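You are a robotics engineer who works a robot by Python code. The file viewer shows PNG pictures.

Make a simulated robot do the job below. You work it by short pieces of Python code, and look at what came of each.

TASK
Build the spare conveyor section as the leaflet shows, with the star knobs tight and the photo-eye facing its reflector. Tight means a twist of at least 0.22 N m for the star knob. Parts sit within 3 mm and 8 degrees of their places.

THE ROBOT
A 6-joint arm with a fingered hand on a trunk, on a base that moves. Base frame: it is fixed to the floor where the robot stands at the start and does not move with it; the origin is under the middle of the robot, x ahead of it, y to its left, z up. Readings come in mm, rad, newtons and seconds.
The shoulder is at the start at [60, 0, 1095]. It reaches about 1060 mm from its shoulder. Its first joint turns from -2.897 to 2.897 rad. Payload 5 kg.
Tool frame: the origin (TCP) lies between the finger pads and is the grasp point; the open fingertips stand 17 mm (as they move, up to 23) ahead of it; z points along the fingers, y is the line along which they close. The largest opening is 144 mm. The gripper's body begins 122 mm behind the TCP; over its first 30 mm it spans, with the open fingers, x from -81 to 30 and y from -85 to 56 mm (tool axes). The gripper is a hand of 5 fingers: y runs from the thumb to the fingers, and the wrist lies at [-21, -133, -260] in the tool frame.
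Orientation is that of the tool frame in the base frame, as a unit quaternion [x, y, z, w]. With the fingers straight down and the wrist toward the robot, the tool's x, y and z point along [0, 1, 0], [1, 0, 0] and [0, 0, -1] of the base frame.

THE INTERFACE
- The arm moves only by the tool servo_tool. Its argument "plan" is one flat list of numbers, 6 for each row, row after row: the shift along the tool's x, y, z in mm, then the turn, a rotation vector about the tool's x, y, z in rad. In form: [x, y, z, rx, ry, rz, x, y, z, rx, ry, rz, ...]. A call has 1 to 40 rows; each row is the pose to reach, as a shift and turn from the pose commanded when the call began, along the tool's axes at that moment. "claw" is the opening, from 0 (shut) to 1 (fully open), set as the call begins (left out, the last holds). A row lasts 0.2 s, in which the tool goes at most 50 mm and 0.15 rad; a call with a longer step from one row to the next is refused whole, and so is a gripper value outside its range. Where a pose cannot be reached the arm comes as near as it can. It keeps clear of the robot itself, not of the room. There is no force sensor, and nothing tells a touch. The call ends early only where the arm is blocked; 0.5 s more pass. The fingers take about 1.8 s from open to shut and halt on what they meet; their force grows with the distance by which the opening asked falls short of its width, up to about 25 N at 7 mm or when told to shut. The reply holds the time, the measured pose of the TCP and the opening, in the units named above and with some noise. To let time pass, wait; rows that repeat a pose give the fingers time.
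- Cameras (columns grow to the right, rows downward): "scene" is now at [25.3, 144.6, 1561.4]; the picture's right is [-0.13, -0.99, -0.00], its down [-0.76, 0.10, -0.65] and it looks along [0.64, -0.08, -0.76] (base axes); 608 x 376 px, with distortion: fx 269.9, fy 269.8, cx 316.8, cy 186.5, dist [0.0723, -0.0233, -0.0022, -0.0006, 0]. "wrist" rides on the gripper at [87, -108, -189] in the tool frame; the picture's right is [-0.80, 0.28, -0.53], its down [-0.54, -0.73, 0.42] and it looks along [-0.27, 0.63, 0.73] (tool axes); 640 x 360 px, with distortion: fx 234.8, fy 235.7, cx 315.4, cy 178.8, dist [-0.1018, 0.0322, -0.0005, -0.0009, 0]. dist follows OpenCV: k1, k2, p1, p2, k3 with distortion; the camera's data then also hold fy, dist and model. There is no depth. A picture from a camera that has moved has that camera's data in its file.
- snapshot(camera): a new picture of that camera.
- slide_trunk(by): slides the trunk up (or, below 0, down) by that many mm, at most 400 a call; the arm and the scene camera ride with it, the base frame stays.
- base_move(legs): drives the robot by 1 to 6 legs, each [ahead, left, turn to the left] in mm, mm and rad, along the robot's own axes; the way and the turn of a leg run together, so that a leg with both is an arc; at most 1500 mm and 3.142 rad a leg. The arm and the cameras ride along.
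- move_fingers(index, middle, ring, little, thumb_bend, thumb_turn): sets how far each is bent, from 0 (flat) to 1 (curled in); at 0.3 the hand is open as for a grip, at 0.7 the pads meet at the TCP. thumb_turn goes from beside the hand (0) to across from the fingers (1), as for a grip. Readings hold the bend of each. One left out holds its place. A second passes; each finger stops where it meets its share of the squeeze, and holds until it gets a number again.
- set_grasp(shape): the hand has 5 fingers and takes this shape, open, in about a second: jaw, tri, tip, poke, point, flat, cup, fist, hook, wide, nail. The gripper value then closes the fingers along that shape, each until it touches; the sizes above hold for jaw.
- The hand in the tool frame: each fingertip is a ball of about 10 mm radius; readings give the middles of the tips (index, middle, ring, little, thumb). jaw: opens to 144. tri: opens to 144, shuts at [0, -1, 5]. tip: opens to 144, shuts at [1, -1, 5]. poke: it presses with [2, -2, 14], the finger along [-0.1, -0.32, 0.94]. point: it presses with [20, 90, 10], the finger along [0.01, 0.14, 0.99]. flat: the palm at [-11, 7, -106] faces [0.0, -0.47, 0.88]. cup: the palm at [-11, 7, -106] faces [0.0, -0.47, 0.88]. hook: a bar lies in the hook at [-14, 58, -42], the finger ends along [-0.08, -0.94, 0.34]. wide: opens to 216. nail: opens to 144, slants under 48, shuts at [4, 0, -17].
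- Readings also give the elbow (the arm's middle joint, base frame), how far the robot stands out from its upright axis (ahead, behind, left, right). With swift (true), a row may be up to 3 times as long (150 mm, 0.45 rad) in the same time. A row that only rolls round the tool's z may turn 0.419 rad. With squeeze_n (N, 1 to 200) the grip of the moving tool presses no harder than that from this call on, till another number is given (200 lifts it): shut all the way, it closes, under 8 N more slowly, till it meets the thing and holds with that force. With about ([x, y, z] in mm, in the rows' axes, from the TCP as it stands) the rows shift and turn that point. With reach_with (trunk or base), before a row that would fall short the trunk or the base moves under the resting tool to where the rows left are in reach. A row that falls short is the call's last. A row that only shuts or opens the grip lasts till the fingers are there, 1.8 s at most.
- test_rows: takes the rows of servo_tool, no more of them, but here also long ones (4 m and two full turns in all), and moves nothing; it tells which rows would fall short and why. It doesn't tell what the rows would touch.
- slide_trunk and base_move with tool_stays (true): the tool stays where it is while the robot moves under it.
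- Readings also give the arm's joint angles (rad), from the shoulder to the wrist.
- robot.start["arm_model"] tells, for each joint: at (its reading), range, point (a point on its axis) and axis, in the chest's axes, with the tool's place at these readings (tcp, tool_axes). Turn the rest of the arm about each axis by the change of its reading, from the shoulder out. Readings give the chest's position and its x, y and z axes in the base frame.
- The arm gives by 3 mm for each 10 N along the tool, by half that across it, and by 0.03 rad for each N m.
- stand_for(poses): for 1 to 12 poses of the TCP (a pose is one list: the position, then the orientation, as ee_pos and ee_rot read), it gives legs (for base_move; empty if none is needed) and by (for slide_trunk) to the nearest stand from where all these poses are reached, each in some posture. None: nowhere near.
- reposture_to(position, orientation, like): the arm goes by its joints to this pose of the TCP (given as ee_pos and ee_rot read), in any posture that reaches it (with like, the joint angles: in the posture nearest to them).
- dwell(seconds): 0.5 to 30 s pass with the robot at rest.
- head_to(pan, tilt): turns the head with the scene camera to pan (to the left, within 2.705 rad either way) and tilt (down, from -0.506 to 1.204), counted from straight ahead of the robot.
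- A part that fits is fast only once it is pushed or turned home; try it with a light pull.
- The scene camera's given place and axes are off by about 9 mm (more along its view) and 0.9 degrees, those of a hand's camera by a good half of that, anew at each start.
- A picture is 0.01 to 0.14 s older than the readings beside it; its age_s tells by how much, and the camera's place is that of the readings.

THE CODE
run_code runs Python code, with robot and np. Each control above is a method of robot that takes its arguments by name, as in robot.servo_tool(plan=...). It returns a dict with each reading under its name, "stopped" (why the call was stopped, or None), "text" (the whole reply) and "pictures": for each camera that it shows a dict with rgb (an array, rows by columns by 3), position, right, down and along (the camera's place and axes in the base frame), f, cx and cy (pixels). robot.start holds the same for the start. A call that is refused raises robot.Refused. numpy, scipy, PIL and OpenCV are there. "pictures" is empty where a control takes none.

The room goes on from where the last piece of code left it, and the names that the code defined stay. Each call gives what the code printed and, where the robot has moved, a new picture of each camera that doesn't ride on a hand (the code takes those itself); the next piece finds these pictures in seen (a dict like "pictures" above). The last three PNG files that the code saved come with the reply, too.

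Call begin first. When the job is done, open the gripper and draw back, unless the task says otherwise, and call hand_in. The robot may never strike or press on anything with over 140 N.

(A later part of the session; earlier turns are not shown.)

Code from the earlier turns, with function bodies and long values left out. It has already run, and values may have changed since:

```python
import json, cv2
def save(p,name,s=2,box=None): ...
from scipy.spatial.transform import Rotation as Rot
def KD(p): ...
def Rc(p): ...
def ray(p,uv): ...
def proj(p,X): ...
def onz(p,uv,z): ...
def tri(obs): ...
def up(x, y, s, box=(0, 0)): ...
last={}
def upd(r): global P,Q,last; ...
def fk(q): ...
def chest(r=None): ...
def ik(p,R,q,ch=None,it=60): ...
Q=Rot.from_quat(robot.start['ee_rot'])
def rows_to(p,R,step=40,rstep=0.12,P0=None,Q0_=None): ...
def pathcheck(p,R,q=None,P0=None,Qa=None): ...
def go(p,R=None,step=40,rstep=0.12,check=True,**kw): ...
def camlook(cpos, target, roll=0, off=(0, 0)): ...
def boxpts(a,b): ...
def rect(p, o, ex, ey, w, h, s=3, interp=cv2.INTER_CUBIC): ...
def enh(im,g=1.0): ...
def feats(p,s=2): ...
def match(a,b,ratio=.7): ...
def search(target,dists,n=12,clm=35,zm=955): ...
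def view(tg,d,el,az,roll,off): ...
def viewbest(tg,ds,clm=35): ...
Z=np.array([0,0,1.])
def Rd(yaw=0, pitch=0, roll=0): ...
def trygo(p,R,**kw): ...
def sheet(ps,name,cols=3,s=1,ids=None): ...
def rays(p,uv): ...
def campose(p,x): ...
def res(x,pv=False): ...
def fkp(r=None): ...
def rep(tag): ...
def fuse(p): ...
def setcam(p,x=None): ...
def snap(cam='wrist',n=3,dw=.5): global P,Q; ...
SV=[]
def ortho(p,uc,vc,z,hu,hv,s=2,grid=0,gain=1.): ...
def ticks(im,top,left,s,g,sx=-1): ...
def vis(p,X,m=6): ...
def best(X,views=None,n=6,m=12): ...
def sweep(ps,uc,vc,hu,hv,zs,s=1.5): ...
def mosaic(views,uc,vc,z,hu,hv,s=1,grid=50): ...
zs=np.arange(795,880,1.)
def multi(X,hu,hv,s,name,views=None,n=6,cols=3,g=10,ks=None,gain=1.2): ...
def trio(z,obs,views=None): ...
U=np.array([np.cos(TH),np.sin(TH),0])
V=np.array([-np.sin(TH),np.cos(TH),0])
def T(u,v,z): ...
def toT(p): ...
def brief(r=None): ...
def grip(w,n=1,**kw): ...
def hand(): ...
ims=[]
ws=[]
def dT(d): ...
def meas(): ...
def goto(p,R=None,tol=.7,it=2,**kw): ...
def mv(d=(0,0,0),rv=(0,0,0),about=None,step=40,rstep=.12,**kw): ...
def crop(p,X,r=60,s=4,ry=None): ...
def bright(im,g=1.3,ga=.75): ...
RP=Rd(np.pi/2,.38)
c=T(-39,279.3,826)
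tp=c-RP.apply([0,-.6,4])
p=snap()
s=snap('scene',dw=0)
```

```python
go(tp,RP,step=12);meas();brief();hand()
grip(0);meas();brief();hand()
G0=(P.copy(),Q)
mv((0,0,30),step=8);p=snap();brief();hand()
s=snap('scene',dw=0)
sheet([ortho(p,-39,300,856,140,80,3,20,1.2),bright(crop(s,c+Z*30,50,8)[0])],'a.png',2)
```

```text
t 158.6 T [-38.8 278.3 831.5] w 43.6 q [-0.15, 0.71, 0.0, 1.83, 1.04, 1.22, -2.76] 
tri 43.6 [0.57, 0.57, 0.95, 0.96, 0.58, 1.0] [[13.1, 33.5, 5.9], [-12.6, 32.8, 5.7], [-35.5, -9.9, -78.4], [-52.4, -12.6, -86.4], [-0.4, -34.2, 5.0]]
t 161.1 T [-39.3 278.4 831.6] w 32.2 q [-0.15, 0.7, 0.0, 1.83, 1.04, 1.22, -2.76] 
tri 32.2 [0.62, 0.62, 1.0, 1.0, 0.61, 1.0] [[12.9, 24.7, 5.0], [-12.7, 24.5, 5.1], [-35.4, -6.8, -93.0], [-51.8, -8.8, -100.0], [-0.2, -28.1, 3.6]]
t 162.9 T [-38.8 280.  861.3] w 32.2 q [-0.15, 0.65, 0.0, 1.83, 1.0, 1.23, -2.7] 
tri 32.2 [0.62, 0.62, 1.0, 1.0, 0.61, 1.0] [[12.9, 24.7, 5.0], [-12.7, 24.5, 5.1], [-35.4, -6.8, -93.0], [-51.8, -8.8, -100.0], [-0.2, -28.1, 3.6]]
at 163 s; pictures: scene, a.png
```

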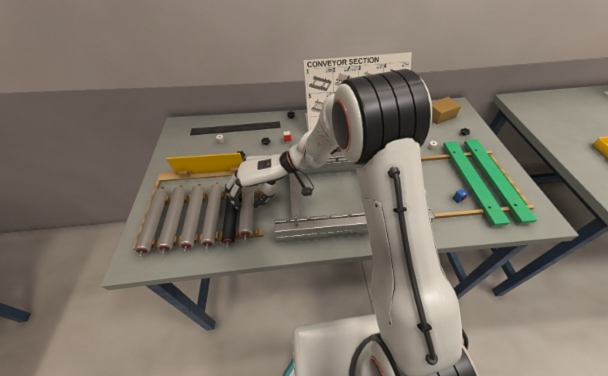

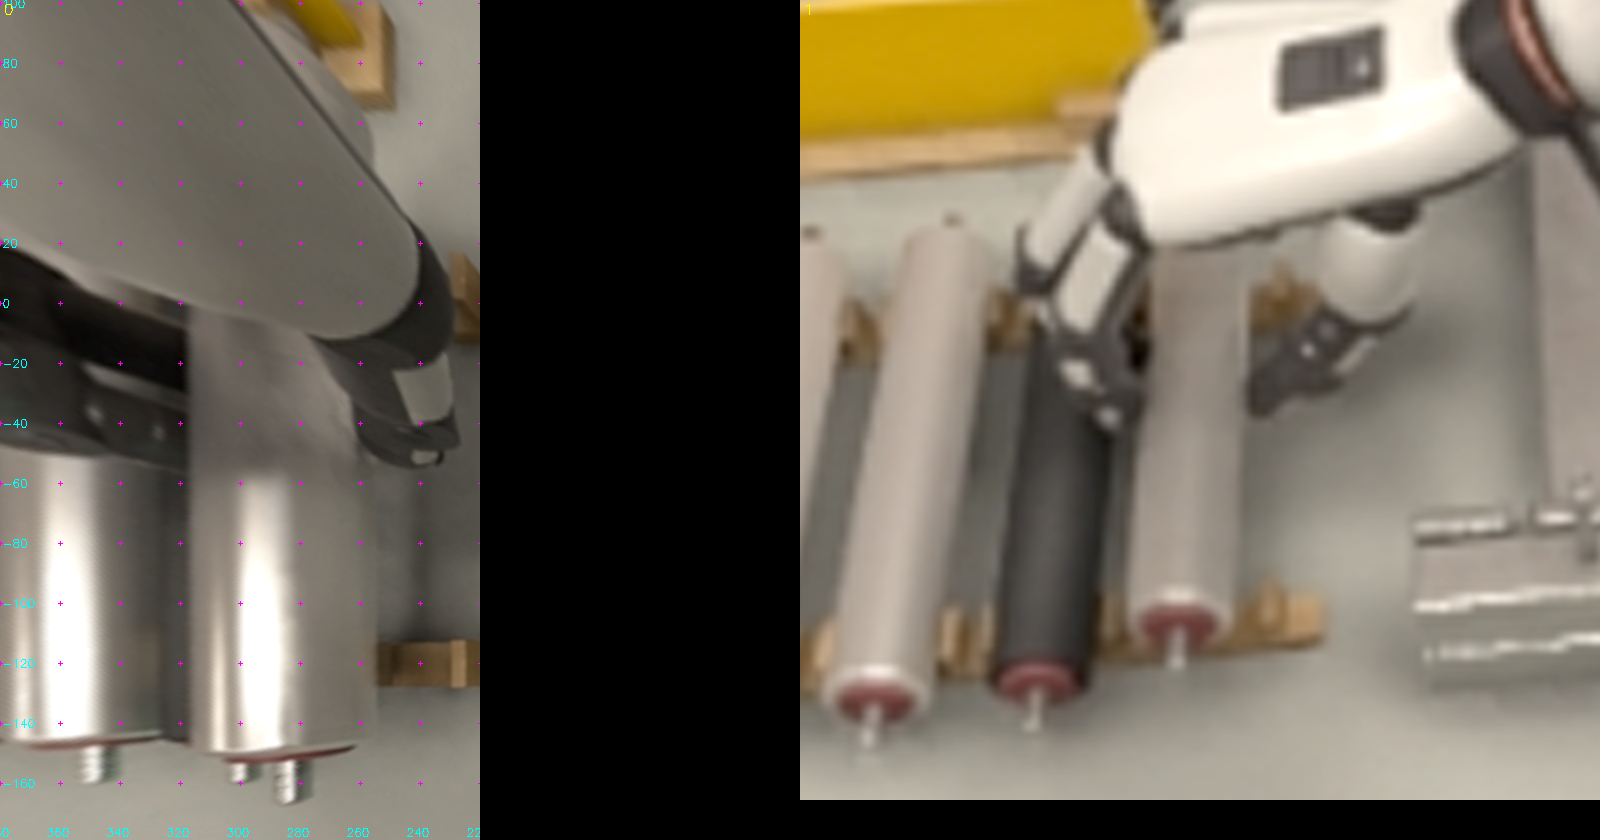

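```python
mv((0,0,120),step=25)
RL=Rd(np.pi/2,-.35)
hold=np.array([0,-1.,1.5])
def slotpose(v,z,R=None):
    R=RL if R is None else R
    return T(0,v,z)-R.apply(hold),R
go(*slotpose(-155,985),step=30,rstep=.08)
goto(*slotpose(-155,885),step=20);brief();hand()
p=snap();s=snap('scene',dw=0)
print(toT(p['position']))
sheet([ortho(p,-20,-155,885,140,60,4,20,1.2),ortho(p,-20,-155,868,140,60,4,20,1.2)],'a.png',2)
save(bright(crop(s,T(0,-155,885),60,6)[0]),'b.png',1)
```

```text
t 173.0 T [   0.5 -154.   885.9] w 30.6 q [0.3, 0.55, 0.0, 1.62, -0.03, 1.26, -2.36] 
tri 30.6 [0.61, 0.61, 1.0, 1.0, 0.61, 1.0] [[12.0, 26.2, 5.9], [-12.9, 26.2, 5.9], [-35.4, -6.8, -93.0], [-51.8, -8.8, -100.0], [-0.1, -26.9, 3.6]]
[ -83.4 -190.3 1097.1]
at 174 s; pictures: scene, a.png, b.png
```

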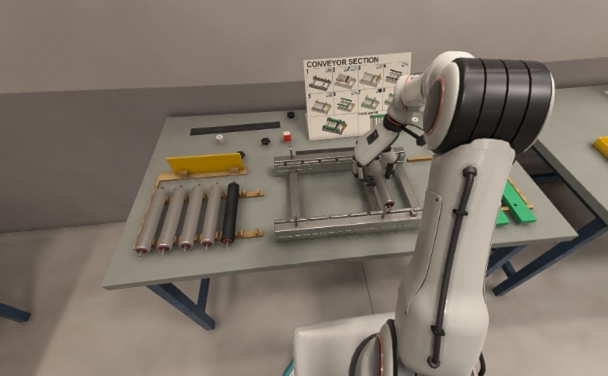

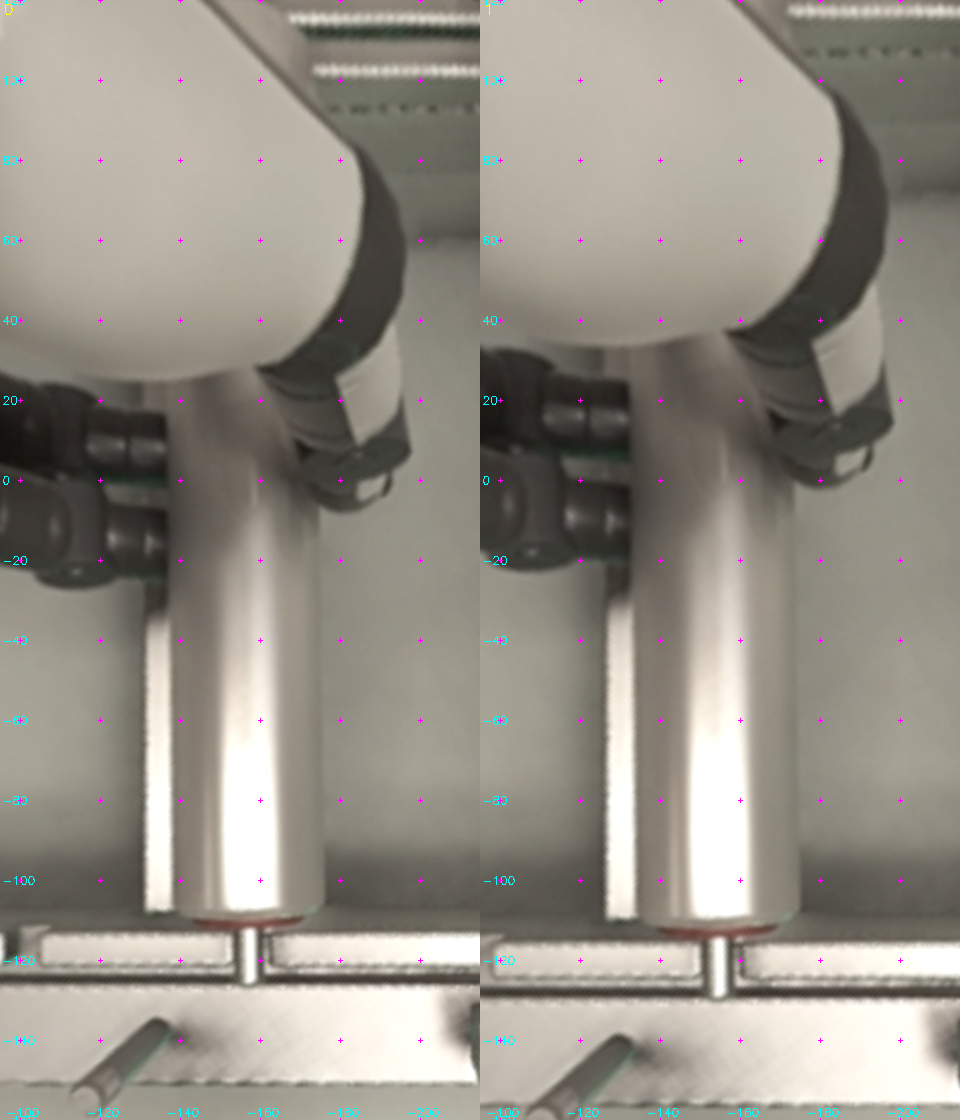

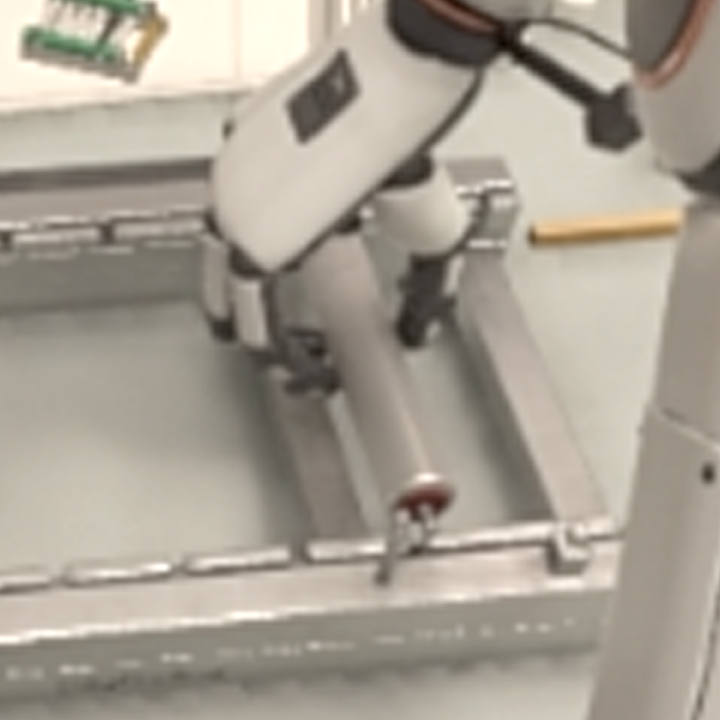

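```python
from scipy.ndimage import gaussian_filter,gaussian_filter1d,map_coordinates
def edgeline(p,A,B,z,rng=4,seg=8,s=4,pol=0):
    # fit a straight edge near segment A-B (u,v) on plane z; returns offsets (left of A->B is +) at A and B, rms, strength
    A=np.array(A,float);B=np.array(B,float);L=np.linalg.norm(B-A);e=(B-A)/L;n=np.array([-e[1],e[0]])
    W=rng+3
    im=rect(p,T(*(A-n*W),z),dT([*n,0]),dT([*e,0]),2*W,L,s).astype(np.float32)
    k=max(2,int(L/seg));h=im.shape[0]//k
    pr=im[:k*h].reshape(k,h,-1,3).mean(1);ts=(np.arange(k)+.5)*h/s
    d=gaussian_filter1d(pr,s*.6,axis=1,order=1)*s
    g=np.linalg.norm(d,axis=2) if pol==0 else np.maximum(0,pol*d.mean(2))*1.7
    xs=np.arange(g.shape[1])/s-W
    gs=np.sqrt(g)
    bst=None;cand=np.arange(-rng,rng+.01,.25)
    a,b=np.meshgrid(cand,cand,indexing='ij')
    pos=(a[...,None]+(b-a)[...,None]*ts/L+W)*s
    sc=map_coordinates(gs,[np.broadcast_to(np.arange(k),pos.shape),pos],order=1).sum(-1)
    i=np.unravel_index(sc.argmax(),sc.shape);a,b=a[i],b[i]
    ys=[];ws=[]
    for j in range(k):
        c=int(round((a+(b-a)*ts[j]/L+W)*s));m=c-s+int(g[j,c-s:c+s+1].argmax())
        y0,y1,y2=g[j,m-1:m+2];den=y0-2*y1+y2
        ys.append(xs[m]+(np.clip(.5*(y0-y2)/den,-1,1)/s if den<0 else 0));ws.append(min(y1,15))
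    ys=np.array(ys);ws=np.array(ws)+1e-3;w=ws.copy()
    for _ in range(4):
        co=np.polyfit(ts/L,ys,1,w=np.sqrt(w));r=ys-np.polyval(co,ts/L);w=ws/(1+(r/.25)**2)
    return co[1],co[0]+co[1],float(np.sqrt((w*r*r).sum()/w.sum())),float(np.median(ws))
def rollerfit(p,vc,z,show=True):
    cam=toT(p['position'])
    l=edgeline(p,(-102,vc+19),(-2,vc+19),z,4);r=edgeline(p,(-102,vc-19),(-10,vc-19),z,4)
    lf=lambda u:vc+19+l[0]+(l[1]-l[0])*(u+102)/100
    rf=lambda u:vc-19+r[0]+(r[1]-r[0])*(u+102)/92
    mid=lambda u:(lf(u)+rf(u))/2
    sl=(mid(0)-mid(-100))/100
    # end cap: red band
    im=ortho(p,-115,mid(-115),z,15,14,4).astype(float);red=(im[...,0]-im[...,1]);cols=np.r_[16:36,76:96]
    pr=red[:,cols].mean(1);pr=np.maximum(0,pr-(pr.max()+np.median(pr))/2);ue=-100-(pr@np.arange(len(pr)))/pr.sum()/4
    if show: print('L',np.round(l,2),'R',np.round(r,2),'wid %.1f %.1f'%(lf(-100)-rf(-100),lf(-10)-rf(-10)),'near %.1f mid %.1f far %.1f slope %.4f cap %.1f'%(mid(-120),mid(0),mid(120),sl,ue))
    return mid(0),sl,ue,lf(-55)-rf(-55)
m,sl,ue,wd=rollerfit(p,-156,885)
mv((0,-155-m,-8),(0,0,-sl),about=T(0,m,885));p=snap();brief()
rollerfit(p,-155,877)
sheet([ortho(p,-70,-155,877,70,40,6,10,1.1),ortho(p,-70,-155,868,70,40,6,10,1.1)],'a.png',2)
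```

```text
L [-0.8  0.   0.1 15. ] R [-1.1  0.   0.1  7.1] wid 38.2 37.9 near -157.1 mid -155.9 far -154.7 slope 0.0103 cap -110.8
t 174.6 T [  -0.2 -152.6  878.3] w 30.6 q [0.3, 0.56, 0.0, 1.63, -0.02, 1.25, -2.36] 
L [-0.2  0.4  0.1 15. ] R [-0.6  0.4  0.1  6.9] wid 38.3 37.9 near -155.6 mid -154.6 far -153.5 slope 0.0084 cap -111.7
at 175 s; pictures: scene, a.png
```

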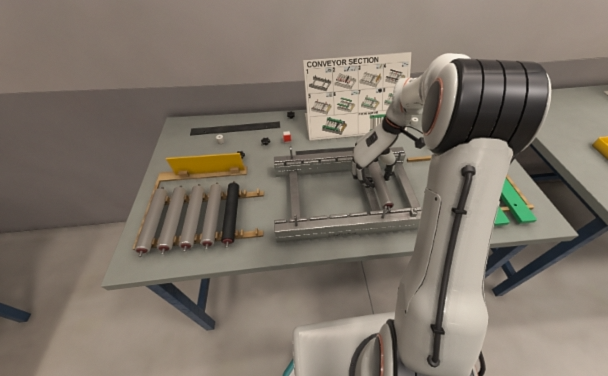

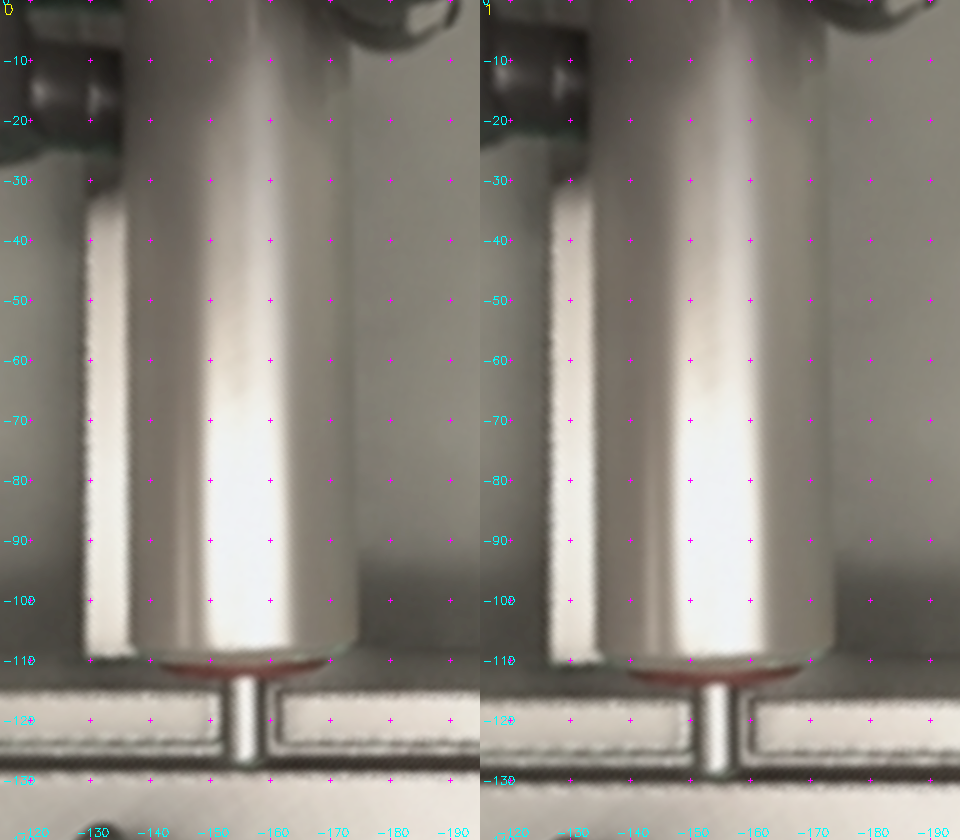

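```python
for i in range(4):
    m,sl,ue,wd=rollerfit(p,-155,877+P[2]-878.3)
    print((RL.inv()*Q).as_rotvec()*1e3,last['joint angles'])
    if abs(m+155)+abs(sl)*120<.6: break
    mv((np.clip(-111-ue,-2,2)*.7,-155-m,0),(0,0,-sl),about=T(0,m,877));p=snap()
brief()
```

```text
L [-0.3  0.4  0.1 15. ] R [-0.6  0.4  0.1  6.9] wid 38.3 38.0 near -155.6 mid -154.5 far -153.5 slope 0.0088 cap -111.7
[0.5 3.1 1.1] [0.297, 0.557, 0.0, 1.63, -0.017, 1.246, -2.356]
L [ 1.6  0.5  0.1 15. ] R [1.3 0.6 0.1 7. ] wid 38.3 38.0 near -153.4 mid -154.5 far -155.6 slope -0.0093 cap -111.7
[-4.2  9.4 13.5] [0.302, 0.559, 0.0, 1.63, -0.01, 1.244, -2.349]
L [ 0.8  0.5  0.1 15. ] R [0.5 0.5 0.1 7.2] wid 38.3 38.0 near -154.3 mid -154.6 far -154.8 slope -0.0023 cap -110.7
[-5.9  8.2  5.6] [0.3, 0.562, 0.0, 1.623, -0.014, 1.253, -2.358]
L [ 1.3 -0.1  0.1 15. ] R [ 1.1 -0.1  0.1  7. ] wid 38.2 38.1 near -153.6 mid -155.2 far -156.8 slope -0.0136 cap -111.6
[-5.4  7.1  6.3] [0.302, 0.559, 0.0, 1.628, -0.014, 1.25, -2.358]
t 178.6 T [   1.4 -153.2  878.1] w 31.1 q [0.3, 0.56, 0.0, 1.62, -0.02, 1.26, -2.37]
at 179 s; pictures: scene
```

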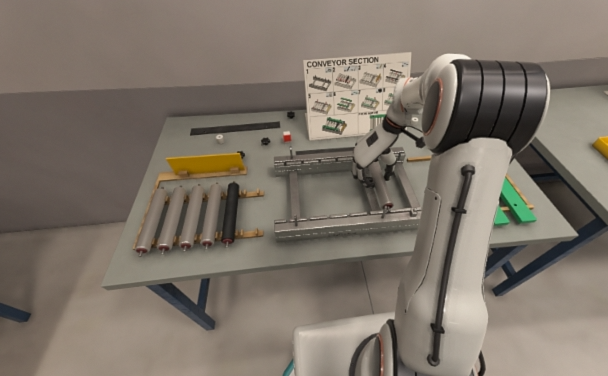

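```python
def rr(z):
    o=rollerfit(p,-155,z);print('   ',(RL.inv()*Q).as_rotvec()*1e3,last['fingertips'][:2],last['fingertips'][4]);return o
rr(877)
p=snap();rr(877)
mv((0,0,8));p=snap();rr(885)
p=snap();rr(885)
mv((0,0,2));p=snap();rr(887)
mv((0,0,-2));p=snap();rr(885)
```

```text
L [-0.  -0.3  0.1 15. ] R [-0.1 -0.3  0.1  7.1] wid 38.1 38.1 near -155.1 mid -155.3 far -155.6 slope -0.0022 cap -110.2
    [ -4.9   1.4 -11.1] [[11.5, 25.9, 4.5], [-12.9, 26.2, 5.9]] [-0.3, -27.4, 4.9]
L [ 0.1 -0.2  0.1 15. ] R [ 0.  -0.2  0.1  6.6] wid 38.1 38.1 near -154.9 mid -155.2 far -155.6 slope -0.0030 cap -110.2
    [ -5.3   1.4 -10.7] [[11.5, 25.9, 4.5], [-12.9, 26.2, 5.9]] [-0.3, -27.4, 4.9]
L [ 4.2  4.2  0.2 15. ] R [-1.1 -0.6  0.1  5.7] wid 43.2 42.9 near -153.5 mid -153.2 far -152.8 slope 0.0029 cap -111.4
    [ -5.6   2.  -10.8] [[12.0, 25.2, 5.3], [-12.9, 26.2, 5.9]] [-0.3, -27.4, 4.9]
L [ 4.1  4.2  0.2 15. ] R [-1.1 -0.7  0.1  5.8] wid 43.2 42.9 near -153.5 mid -153.2 far -152.9 slope 0.0028 cap -111.4
    [ -5.7   2.  -10.7] [[12.0, 25.2, 5.3], [-12.9, 26.2, 5.9]] [-0.3, -27.4, 4.9]
L [-0.1  0.2  0.1 15. ] R [-0.2  0.2  0.1  6. ] wid 38.1 38.0 near -155.3 mid -154.8 far -154.3 slope 0.0039 cap -111.1
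    [ -6.1   1.3 -10.6] [[12.0, 25.2, 5.3], [-12.9, 26.2, 5.9]] [-0.3, -27.4, 4.9]
L [-0.6 -0.2  0.1 15. ] R [-0.8 -0.2  0.1  6.9] wid 38.2 38.0 near -155.8 mid -155.2 far -154.6 slope 0.0048 cap -111.5
    [ -5.6   2.2 -11.6] [[12.0, 25.2, 5.3], [-12.9, 26.2, 5.9]] [-0.3, -27.4, 4.9]
at 183 s; pictures: scene
```

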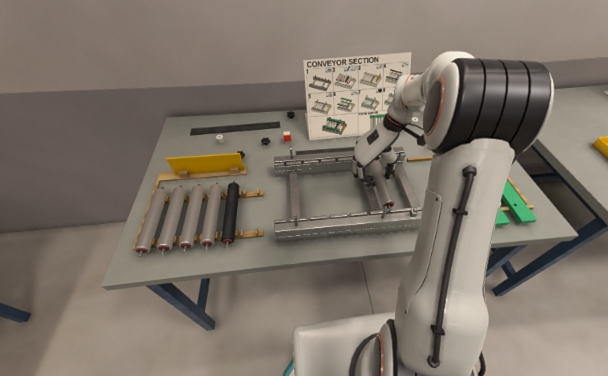

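```python
ims=[]
for k in range(4):
    mv((0,0,-5.5),step=3);p=snap();z=885-5.5*(k+1);print(z,toT(P));rr(z)
    ims.append(ortho(p,-100,-155,868,40,30,6,10,1.1))
s=snap('scene',dw=0)
sheet(ims+[bright(crop(s,T(0,-155,865),30,6,40)[0])],'a.png',5)
```

```text
879.5 [   0.4 -153.6  879.5]
L [-1.4 -0.9  0.1 15. ] R [-1.2 -0.8  0.1  6.7] wid 37.9 37.8 near -156.4 mid -155.8 far -155.2 slope 0.0051 cap -110.8
    [-4.7 -3.9 -8.7] [[12.0, 25.2, 5.3], [-12.9, 26.2, 5.9]] [-0.3, -27.4, 4.9]
874.0 [   0.8 -153.1  874.6]
L [-1.7 -0.2  0.1 15. ] R [-1.6 -0.2  0.1  8.4] wid 37.8 37.9 near -156.9 mid -155.1 far -153.3 slope 0.0151 cap -110.3
    [-5.8 -3.2 -7.8] [[12.0, 25.2, 5.3], [-12.9, 26.2, 5.9]] [-1.0, -26.9, 3.6]
868.5 [   0.6 -153.6  869.5]
L [-1.3 -0.7  0.1 15. ] R [-0.9 -0.8  0.1  6.3] wid 37.6 38.0 near -156.2 mid -155.7 far -155.3 slope 0.0037 cap -110.9
    [-4.7 -2.8 -6.7] [[13.0, 26.1, 5.4], [-13.2, 25.4, 5.1]] [0.1, -27.1, 3.7]
863.0 [   0.4 -152.8  864.6]
L [-0.   0.3  0.1 15. ] R [2.8 4.6 0.2 5.7] wid 35.1 33.7 near -153.8 mid -152.4 far -151.1 slope 0.0114 cap -111.2
    [-3.5 -4.7 -7.9] [[11.8, 24.6, 4.6], [-12.5, 24.9, 5.5]] [0.1, -27.1, 3.7]
at 188 s; pictures: scene, a.png
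```

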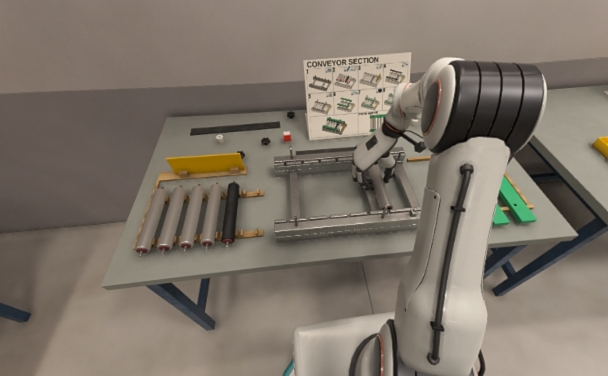

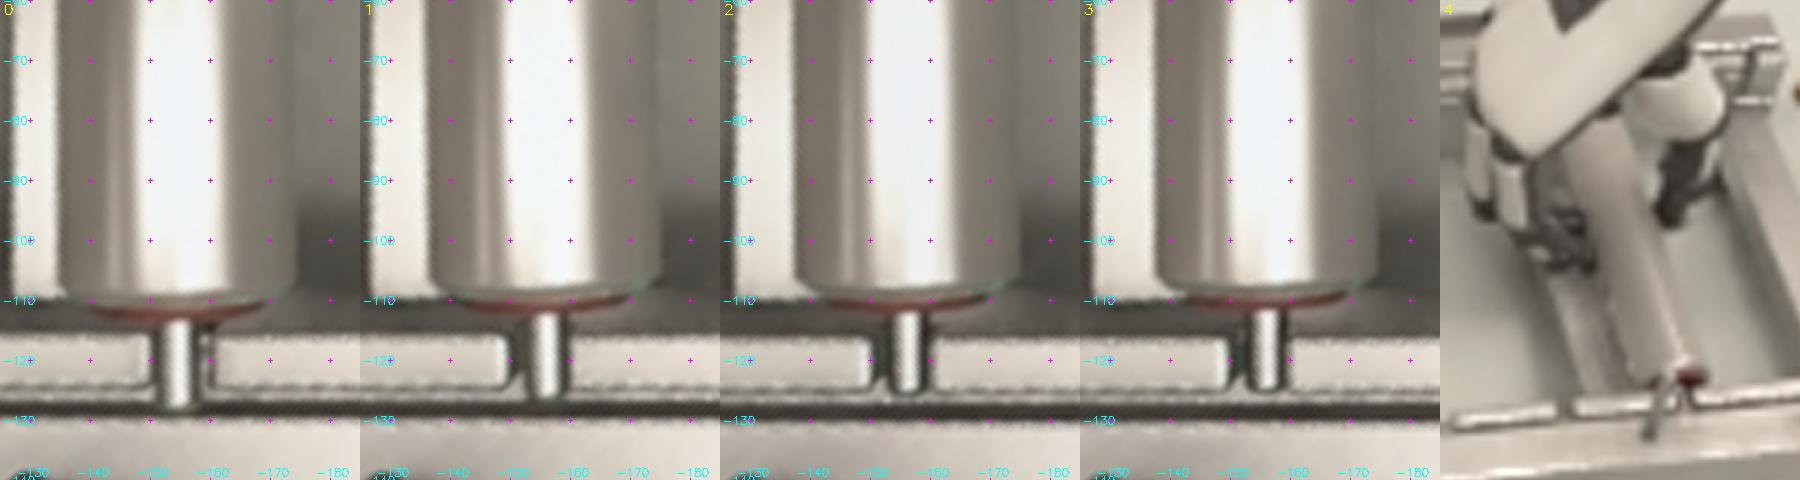

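```python
grip(46);hand()
go(P-Q.apply([0,0,40]),step=10)
go(T(60,-140,960),RL);p=snap()
sheet([ortho(p,0,-155,861,150,50,3,20,1.1)],'a.png',1)
go(T(200,-160,990),Rd(1.2,-.35));p2=snap()
sheet([ortho(p,0,-155,861,150,50,3,20,1.1),ortho(p2,0,-155,861,150,50,3,20,1.1),ortho(p2,110,-155,861,37,25,8,10,1.1)],'a.png',3)
```

```text
tri 46.7 [0.57, 0.57, 0.97, 0.97, 0.56, 1.0] [[12.7, 32.5, 4.5], [-11.9, 33.5, 6.3], [-34.7, -9.4, -82.3], [-51.7, -13.0, -90.0], [0.2, -33.5, 3.8]]
Traceback (most recent call last):
  File "code38", line 6, in <module>
    go(T(200,-160,990),Rd(1.2,-.35));p2=snap()
    ~~^^^^^^^^^^^^^^^^^^^^^^^^^^^^^^
  File "code6", line 32, in go
    if 'every row is in reach' not in t['text']: raise RuntimeError(t['text'])
                                                 ^^^^^^^^^^^^^^^^^^^^^^^^^^^^^
RuntimeError: would fall short: row 4 (row 4: the arm is stretched; short by 15.0 mm and 0.035 rad; no clear posture reaches the last pose from here; it does with the base 100.0 mm ahead and 0.0 to the left; it does with the tool turned by [-0.035, -0.244, 0.087] rad about the base axes; with reach_with the robot looks for a place from which the rows are in reach)
fingertips at the last pose, as now bent (base frame): [[910.0, -28.0, 970.0], [934.0, -32.0, 969.0], [955.0, -47.0, 1064.0], [971.0, -48.0, 1073.0], [913.0, -92.0, 994.0]]
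at 192 s; pictures: scene, a.png
```

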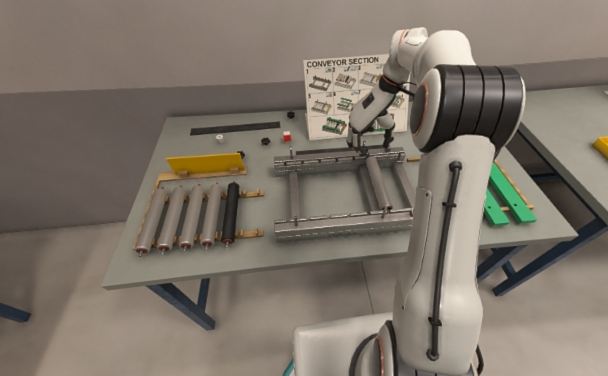

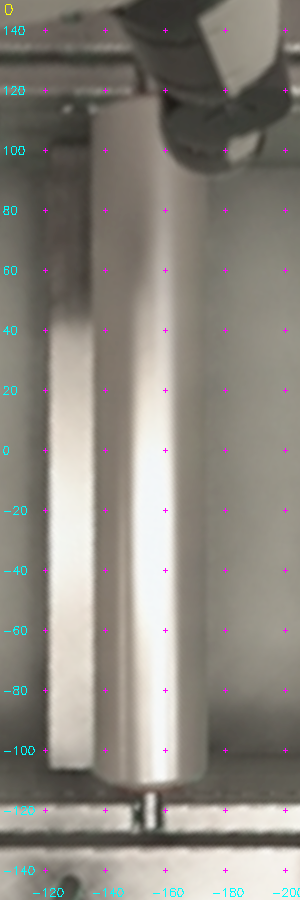

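```python
go(T(170,-130,965),Rd(1.0,-.15));p2=snap()
print(toT(p2['position']))
sheet([ortho(p2,110,-155,861,37,35,8,10,1.1),ortho(p2,-110,-155,861,37,35,8,10,1.1)],'a.png',3)
for pp in (p,p2):
  for z in (858,862):
    l=edgeline(pp,(-100,-136),(100,-136),z,4);r=edgeline(pp,(-100,-174),(80,-174),z,4);print(z,np.round(l,2),np.round(r,2))
```

```text
[  55.8 -149.2 1160.5]
858 [ 0.3  0.9  0.1 15. ] [0.1 0.2 0.1 4.2]
862 [-0.3  0.4  0.1 15. ] [0.  0.2 0.1 4.2]
858 [ 0.2  0.4  0.1 15. ] [ 0.2 -0.   0.1  7.7]
862 [ 0.   0.2  0.1 15. ] [0.5 0.3 0.1 7.7]
at 194 s; pictures: scene, a.png
```

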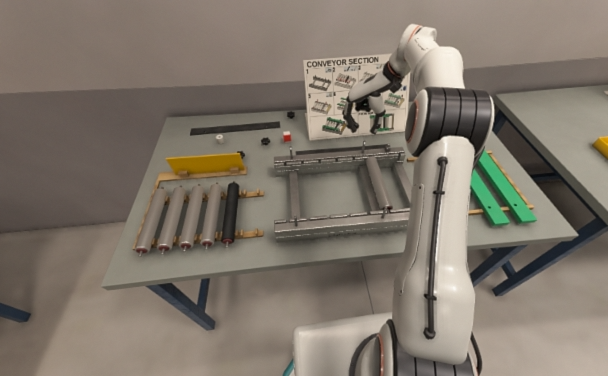

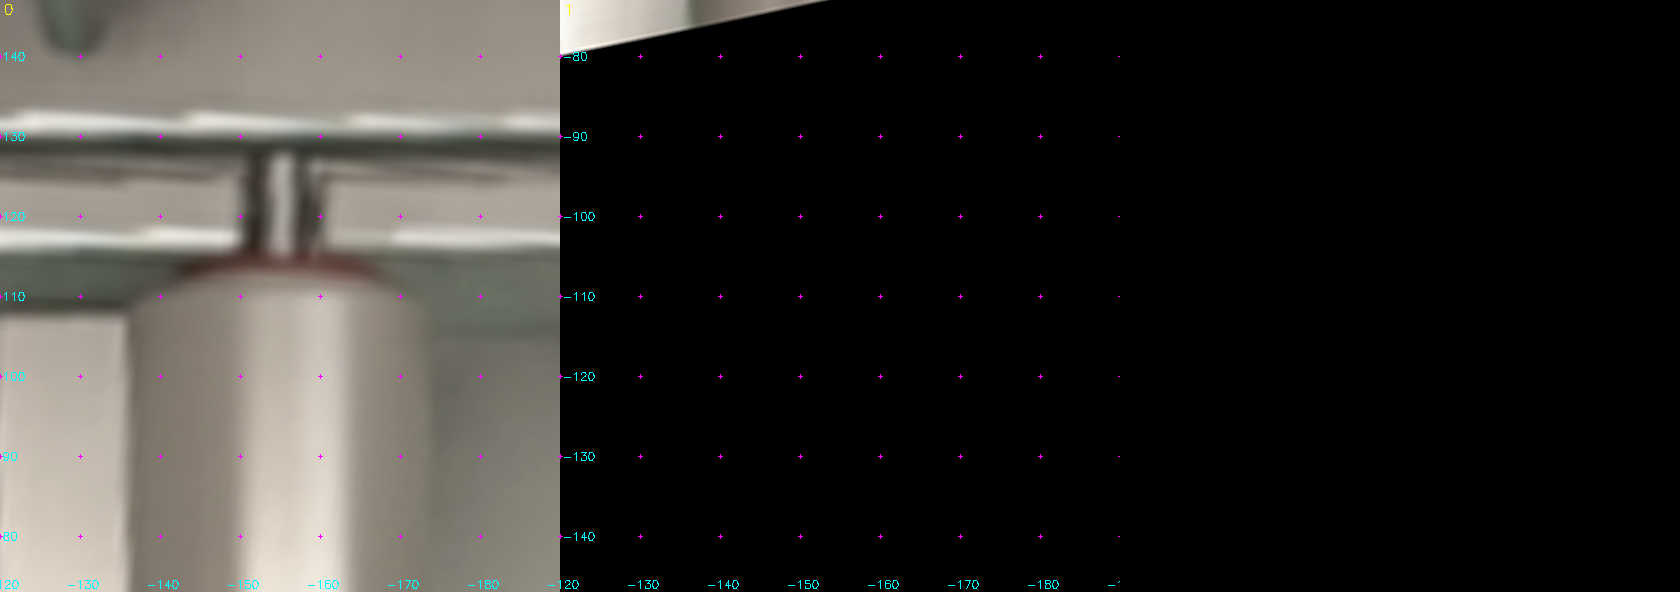

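```python
sheet([ortho(SV[22],-152,455,826,20,150,5,10,1.1),ortho(SV[22],76,455,826,20,150,5,10,1.1),ortho(SV[21],-152,455,826,20,150,5,10,1.1),ortho(SV[1],76,455,826,20,150,5,10,1.1)],'a.png',1)
hold=np.array([0,-1.,4.5])
def pickroller(u,v,yaw=.003):
    R=Rd(np.pi/2+yaw,.38)
    tp=T(u,v,826)-R.apply([0,-.6,4])
    if abs(last['width']-45)>4: grip(47)
    t=toT(P)
    if t[2]<980: go(T(t[0],t[1],990))
    go(tp-R.apply([0,0,35])+Z*130,R,rstep=.1)
    goto(tp-R.apply([0,0,35]),R)
    go(tp,R,step=12);meas();brief()
    grip(0);hand()
    mv((0,0,30),step=8);mv((0,0,125),step=25);hand()
def hoverroller(v):
    global p
    go(*slotpose(v,985),step=30,rstep=.08)
    goto(*slotpose(v,884),step=20,it=1)
    for i in range(6):
        p=snap();z=P[2]+Q.apply(hold)[2]
        m,sl,ue,wd=rollerfit(p,v,z)
        if abs(wd-38.6)>1.3: print('bad fit');return False
        if abs(m-v)+abs(sl)*120<.8 and abs(ue+111)<1.2: return True
        mv((np.clip(-111-ue,-2,2)*.7,(v-m)*.8,0),(0,0,-sl*.7),about=T(0,m,z))
    return False
def seatroller(v,z=861.5):
    global p
    mv((0,0,z-(P[2]+Q.apply(hold)[2])),step=3);p=snap();brief();hand()
    return ortho(p,-100,v,868,40,30,6,10,1.1)
def leaveroller(v):
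    global p
    grip(46);go(P-Q.apply([0,0,40]),step=10)
    go(T(90,v+30,970),Rd(1.3,-.3));p=snap()
    return [ortho(p,-110,v,861,40,30,6,10,1.1),ortho(p,110,v,861,40,30,6,10,1.1)]
```

```text
at 194 s; pictures: a.png
```

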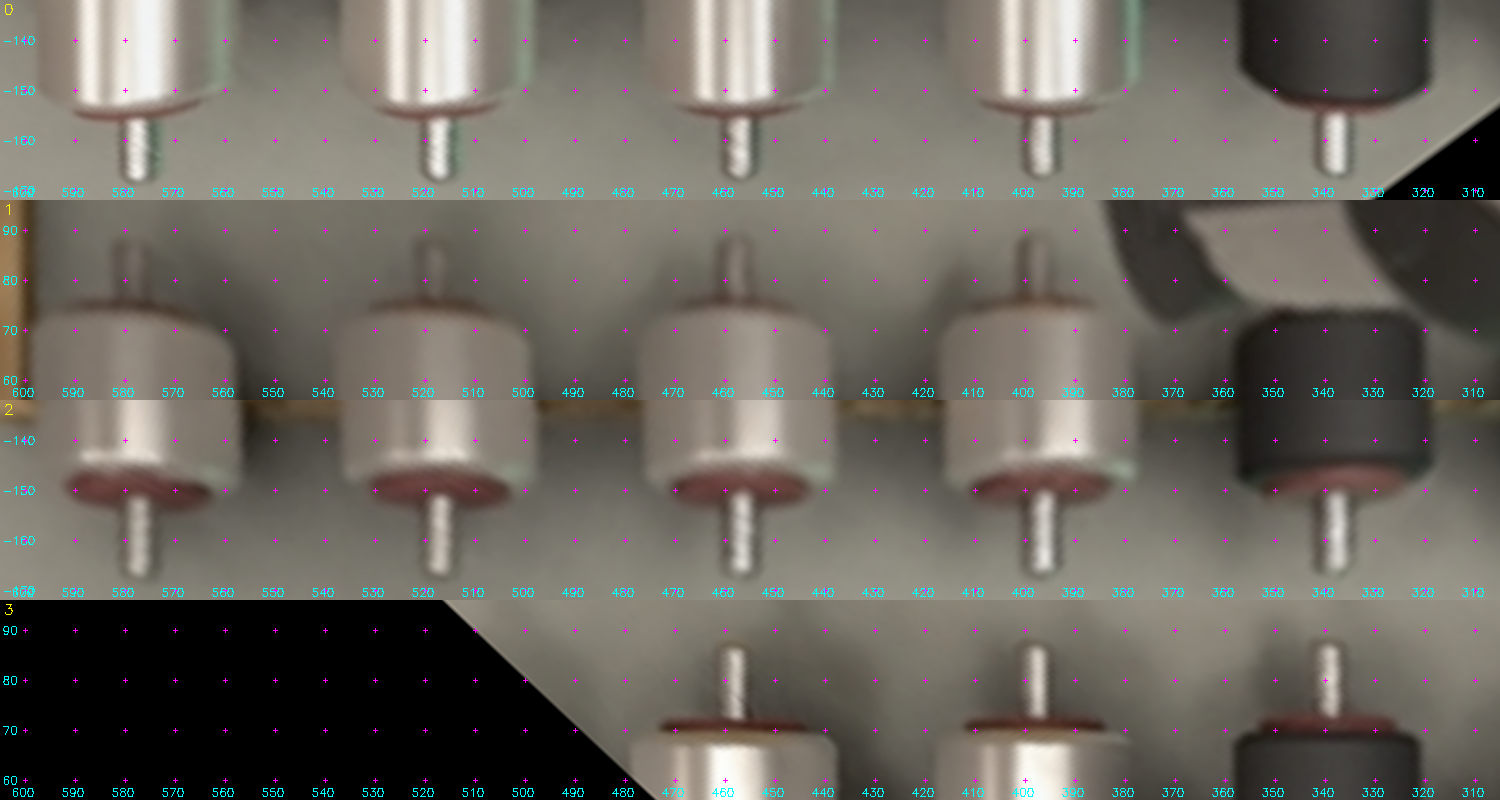

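```python
pickroller(-39.5,338.7,.005)
ok=hoverroller(-93);print(ok);brief()
sheet([ortho(p,-60,-93,884,80,45,5,10,1.1)],'a.png',1)
```

```text
t 204.1 T [-38.2 336.2 830. ] w 45.0 q [-0.25, 0.73, 0.0, 1.78, 1.13, 1.14, -2.7] 
tri 33.1 [0.61, 0.61, 0.98, 1.0, 0.61, 1.0] [[11.8, 27.0, 4.8], [-13.0, 27.0, 5.7], [-35.3, -10.8, -86.3], [-51.3, -10.7, -94.3], [0.1, -26.5, 3.9]]
tri 32.0 [0.61, 0.61, 1.0, 1.0, 0.61, 1.0] [[11.5, 25.7, 4.6], [-13.8, 27.0, 6.0], [-35.9, -6.2, -93.5], [-52.7, -7.1, -99.6], [-0.4, -27.2, 4.1]]
L [ 2.4  1.9  0.1 15. ] R [2.  1.7 0.1 8.1] wid 38.4 38.3 near -90.7 mid -91.2 far -91.8 slope -0.0042 cap -113.0
L [ 3.2  2.8  0.1 15. ] R [-4.9 -5.2  0.1 15. ] wid 46.1 46.0 near -93.8 mid -94.2 far -94.7 slope -0.0039 cap -111.9
bad fit
False
t 217.1 T [  0.5 -90.2 888.2] w 31.1 q [0.19, 0.51, 0.0, 1.68, 0.01, 1.21, -2.25]
at 217 s; pictures: scene, a.png
```

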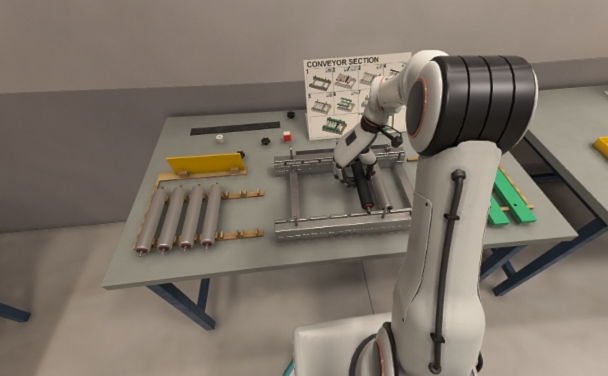

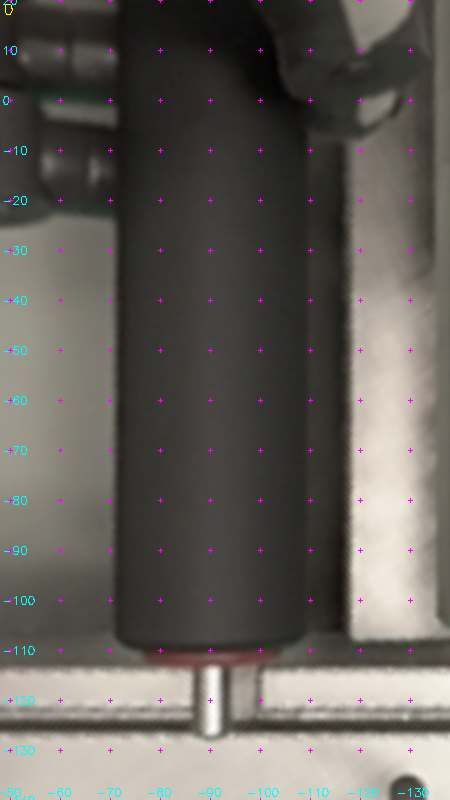

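```python
def rollerfit(p,vc,z,show=True):
    l=edgeline(p,(-102,vc+19),(-2,vc+19),z,4)
    lf=lambda u:vc+19+l[0]+(l[1]-l[0])*(u+102)/100
    r=edgeline(p,(-102,lf(-102)-38.3),(-10,lf(-10)-38.3),z,1)
    rf=lambda u:lf(u)-38.3+r[0]+(r[1]-r[0])*(u+102)/92
    if r[2]>.2 or max(abs(r[0]),abs(r[1]))>1: rf=lambda u:lf(u)-38.3
    mid=lambda u:(lf(u)+rf(u))/2
    sl=(mid(0)-mid(-100))/100
    im=ortho(p,-115,mid(-115),z,15,14,4).astype(float);red=(im[...,0]-im[...,1]);cols=np.r_[16:36,76:96]
    pr=red[:,cols].mean(1);pr=np.maximum(0,pr-(pr.max()+np.median(pr))/2);ue=-100-(pr@np.arange(len(pr)))/pr.sum()/4
    if show: print('L',np.round(l,1),'R',np.round(r,1),'near %.1f mid %.1f far %.1f cap %.1f'%(mid(-120),mid(0),mid(120),ue),toT(P))
    return mid(0),sl,ue,lf(-55)-rf(-55)
def alignroller(v,n=6):
    global p
    for i in range(n):
        p=snap();z=P[2]+Q.apply(hold)[2]
        m,sl,ue,wd=rollerfit(p,v,z)
        if abs(m-v)+abs(sl)*120<.8 and abs(ue+111)<1.2: return True
        mv((np.clip(-111-ue,-2,2)*.7,(v-m)*.8,0),(0,0,-sl*.7),about=T(0,m,z))
    return False
def hoverroller(v):
    go(*slotpose(v,985),step=30,rstep=.08)
    goto(*slotpose(v,880),step=20,it=1)
    return alignroller(v)
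mv((0,-2,-4))
print(alignroller(-93))
sheet([ortho(p,-60,-93,880,80,45,5,10,1.1)],'a.png',1)
```

```text
L [ 1.3  0.9  0.1 15. ] R [ 0.7 -1.   0.2  3. ] near -91.8 mid -92.2 far -92.7 cap -112.6 [ -0.2 -92.1 884.1]
L [ 0.1  0.8  0.1 15. ] R [-0.6 -2.5  0.2  2.9] near -93.2 mid -92.3 far -91.4 cap -110.0 [  2.2 -92.1 884. ]
L [ 0.1  0.4  0.1 15. ] R [-0.8 -2.1  0.2  3. ] near -93.1 mid -92.7 far -92.3 cap -111.7 [  0.3 -92.5 885. ]
True
at 220 s; pictures: scene, a.png
```

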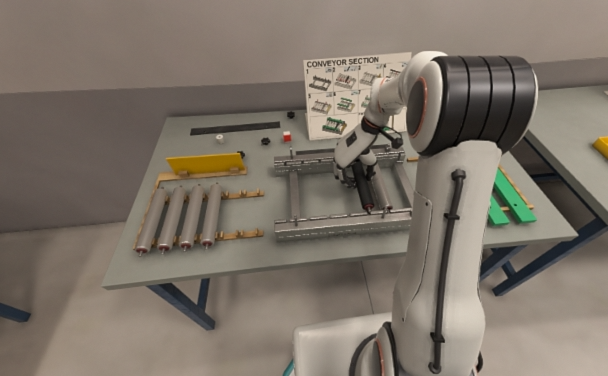

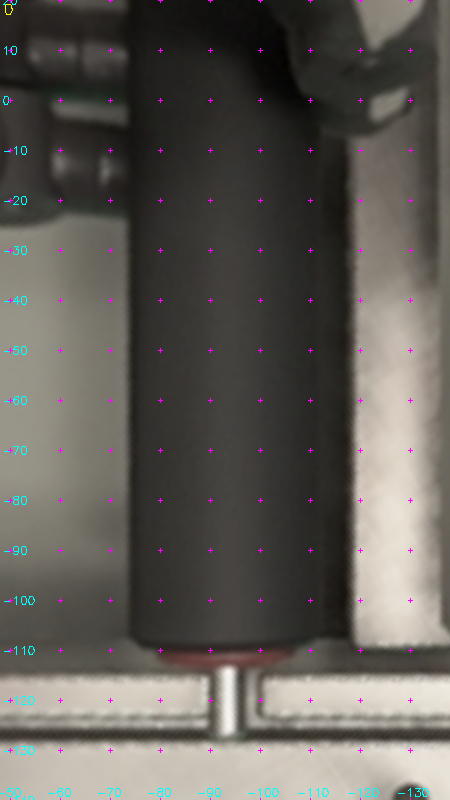

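```python
a=seatroller(-93);rollerfit(p,-93,861.5)
sheet([a]+leaveroller(-93),'a.png',3)
```

```text
t 222.3 T [  0.8 -92.1 865. ] w 31.1 q [0.2, 0.54, 0.0, 1.69, 0.04, 1.15, -2.26] 
tri 31.1 [0.61, 0.61, 1.0, 1.0, 0.61, 1.0] [[11.5, 25.7, 4.6], [-11.8, 26.3, 5.6], [-35.9, -6.2, -93.5], [-52.7, -7.1, -99.6], [-0.3, -26.3, 3.6]]
L [ 1.3  0.9  0.1 15. ] R [-0.8 -0.8  0.1  4.9] near -92.2 mid -92.6 far -93.1 cap -111.2 [  0.8 -92.1 865. ]
at 227 s; pictures: scene, a.png
```

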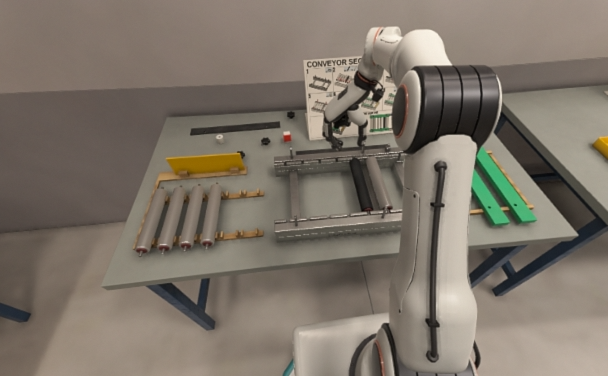

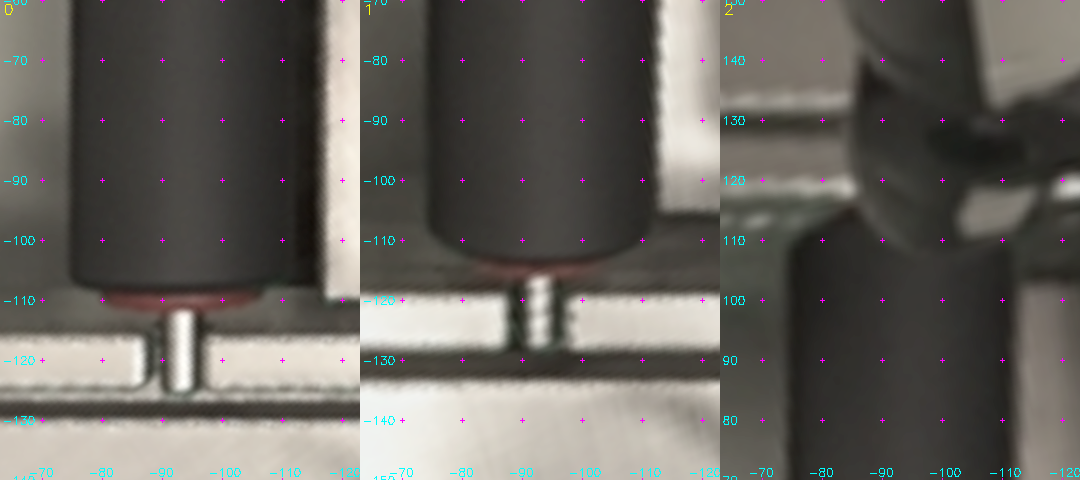

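```python
def looktwo(v):
    global p
    go(T(150,v+45,965),Rd(1.15,-.15));p=snap()
    return [ortho(p,110,v-15,861,30,60,6,10,1.1)]
ims=looktwo(-93)
pickroller(-39.7,397.3,.005)
ok=hoverroller(-31);print(ok);brief()
if ok:
    ims.append(seatroller(-31));rollerfit(p,-31,861.5)
sheet(ims,'a.png',2)
```

```text
t 237.4 T [-40.  397.5 831.1] w 45.2 q [-0.36, 0.77, 0.0, 1.7, 1.19, 1.08, -2.62] 
tri 33.5 [0.61, 0.61, 0.97, 0.98, 0.6, 1.0] [[11.4, 26.1, 5.7], [-13.4, 25.8, 6.4], [-34.1, -9.9, -81.7], [-51.0, -11.0, -90.5], [0.2, -27.4, 3.9]]
tri 32.4 [0.61, 0.61, 1.0, 1.0, 0.61, 1.0] [[11.4, 26.1, 5.7], [-12.4, 26.2, 5.2], [-36.1, -6.4, -92.9], [-52.5, -8.1, -100.5], [0.2, -27.4, 3.9]]
L [1.9 1.2 0.1 7.5] R [ 0.2  0.1  0.1 10.3] near -29.0 mid -30.0 far -31.0 cap -109.5 [  1.  -28.1 884.4]
L [-0.1 -0.2  0.2  8.5] R [ 0.1  0.2  0.1 14.4] near -31.2 mid -31.2 far -31.3 cap -110.2 [  0.4 -29.3 882.5]
True
t 250.3 T [  0.4 -29.3 882.5] w 32.2 q [0.08, 0.5, 0.0, 1.7, 0.04, 1.15, -2.15] 
t 252.5 T [ -0.  -28.1 865.7] w 31.5 q [0.08, 0.53, 0.0, 1.71, 0.06, 1.12, -2.15] 
tri 31.5 [0.62, 0.62, 1.0, 1.0, 0.61, 1.0] [[12.1, 25.2, 5.2], [-11.9, 24.7, 4.9], [-36.1, -6.4, -92.9], [-52.5, -8.1, -100.5], [-0.4, -28.0, 3.7]]
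L [0.9 0.4 0.1 9.7] R [-0.3 -0.1  0.  15. ] near -30.3 mid -30.8 far -31.2 cap -111.2 [ -0.  -28.1 865.7]
at 252 s; pictures: scene, a.png
```

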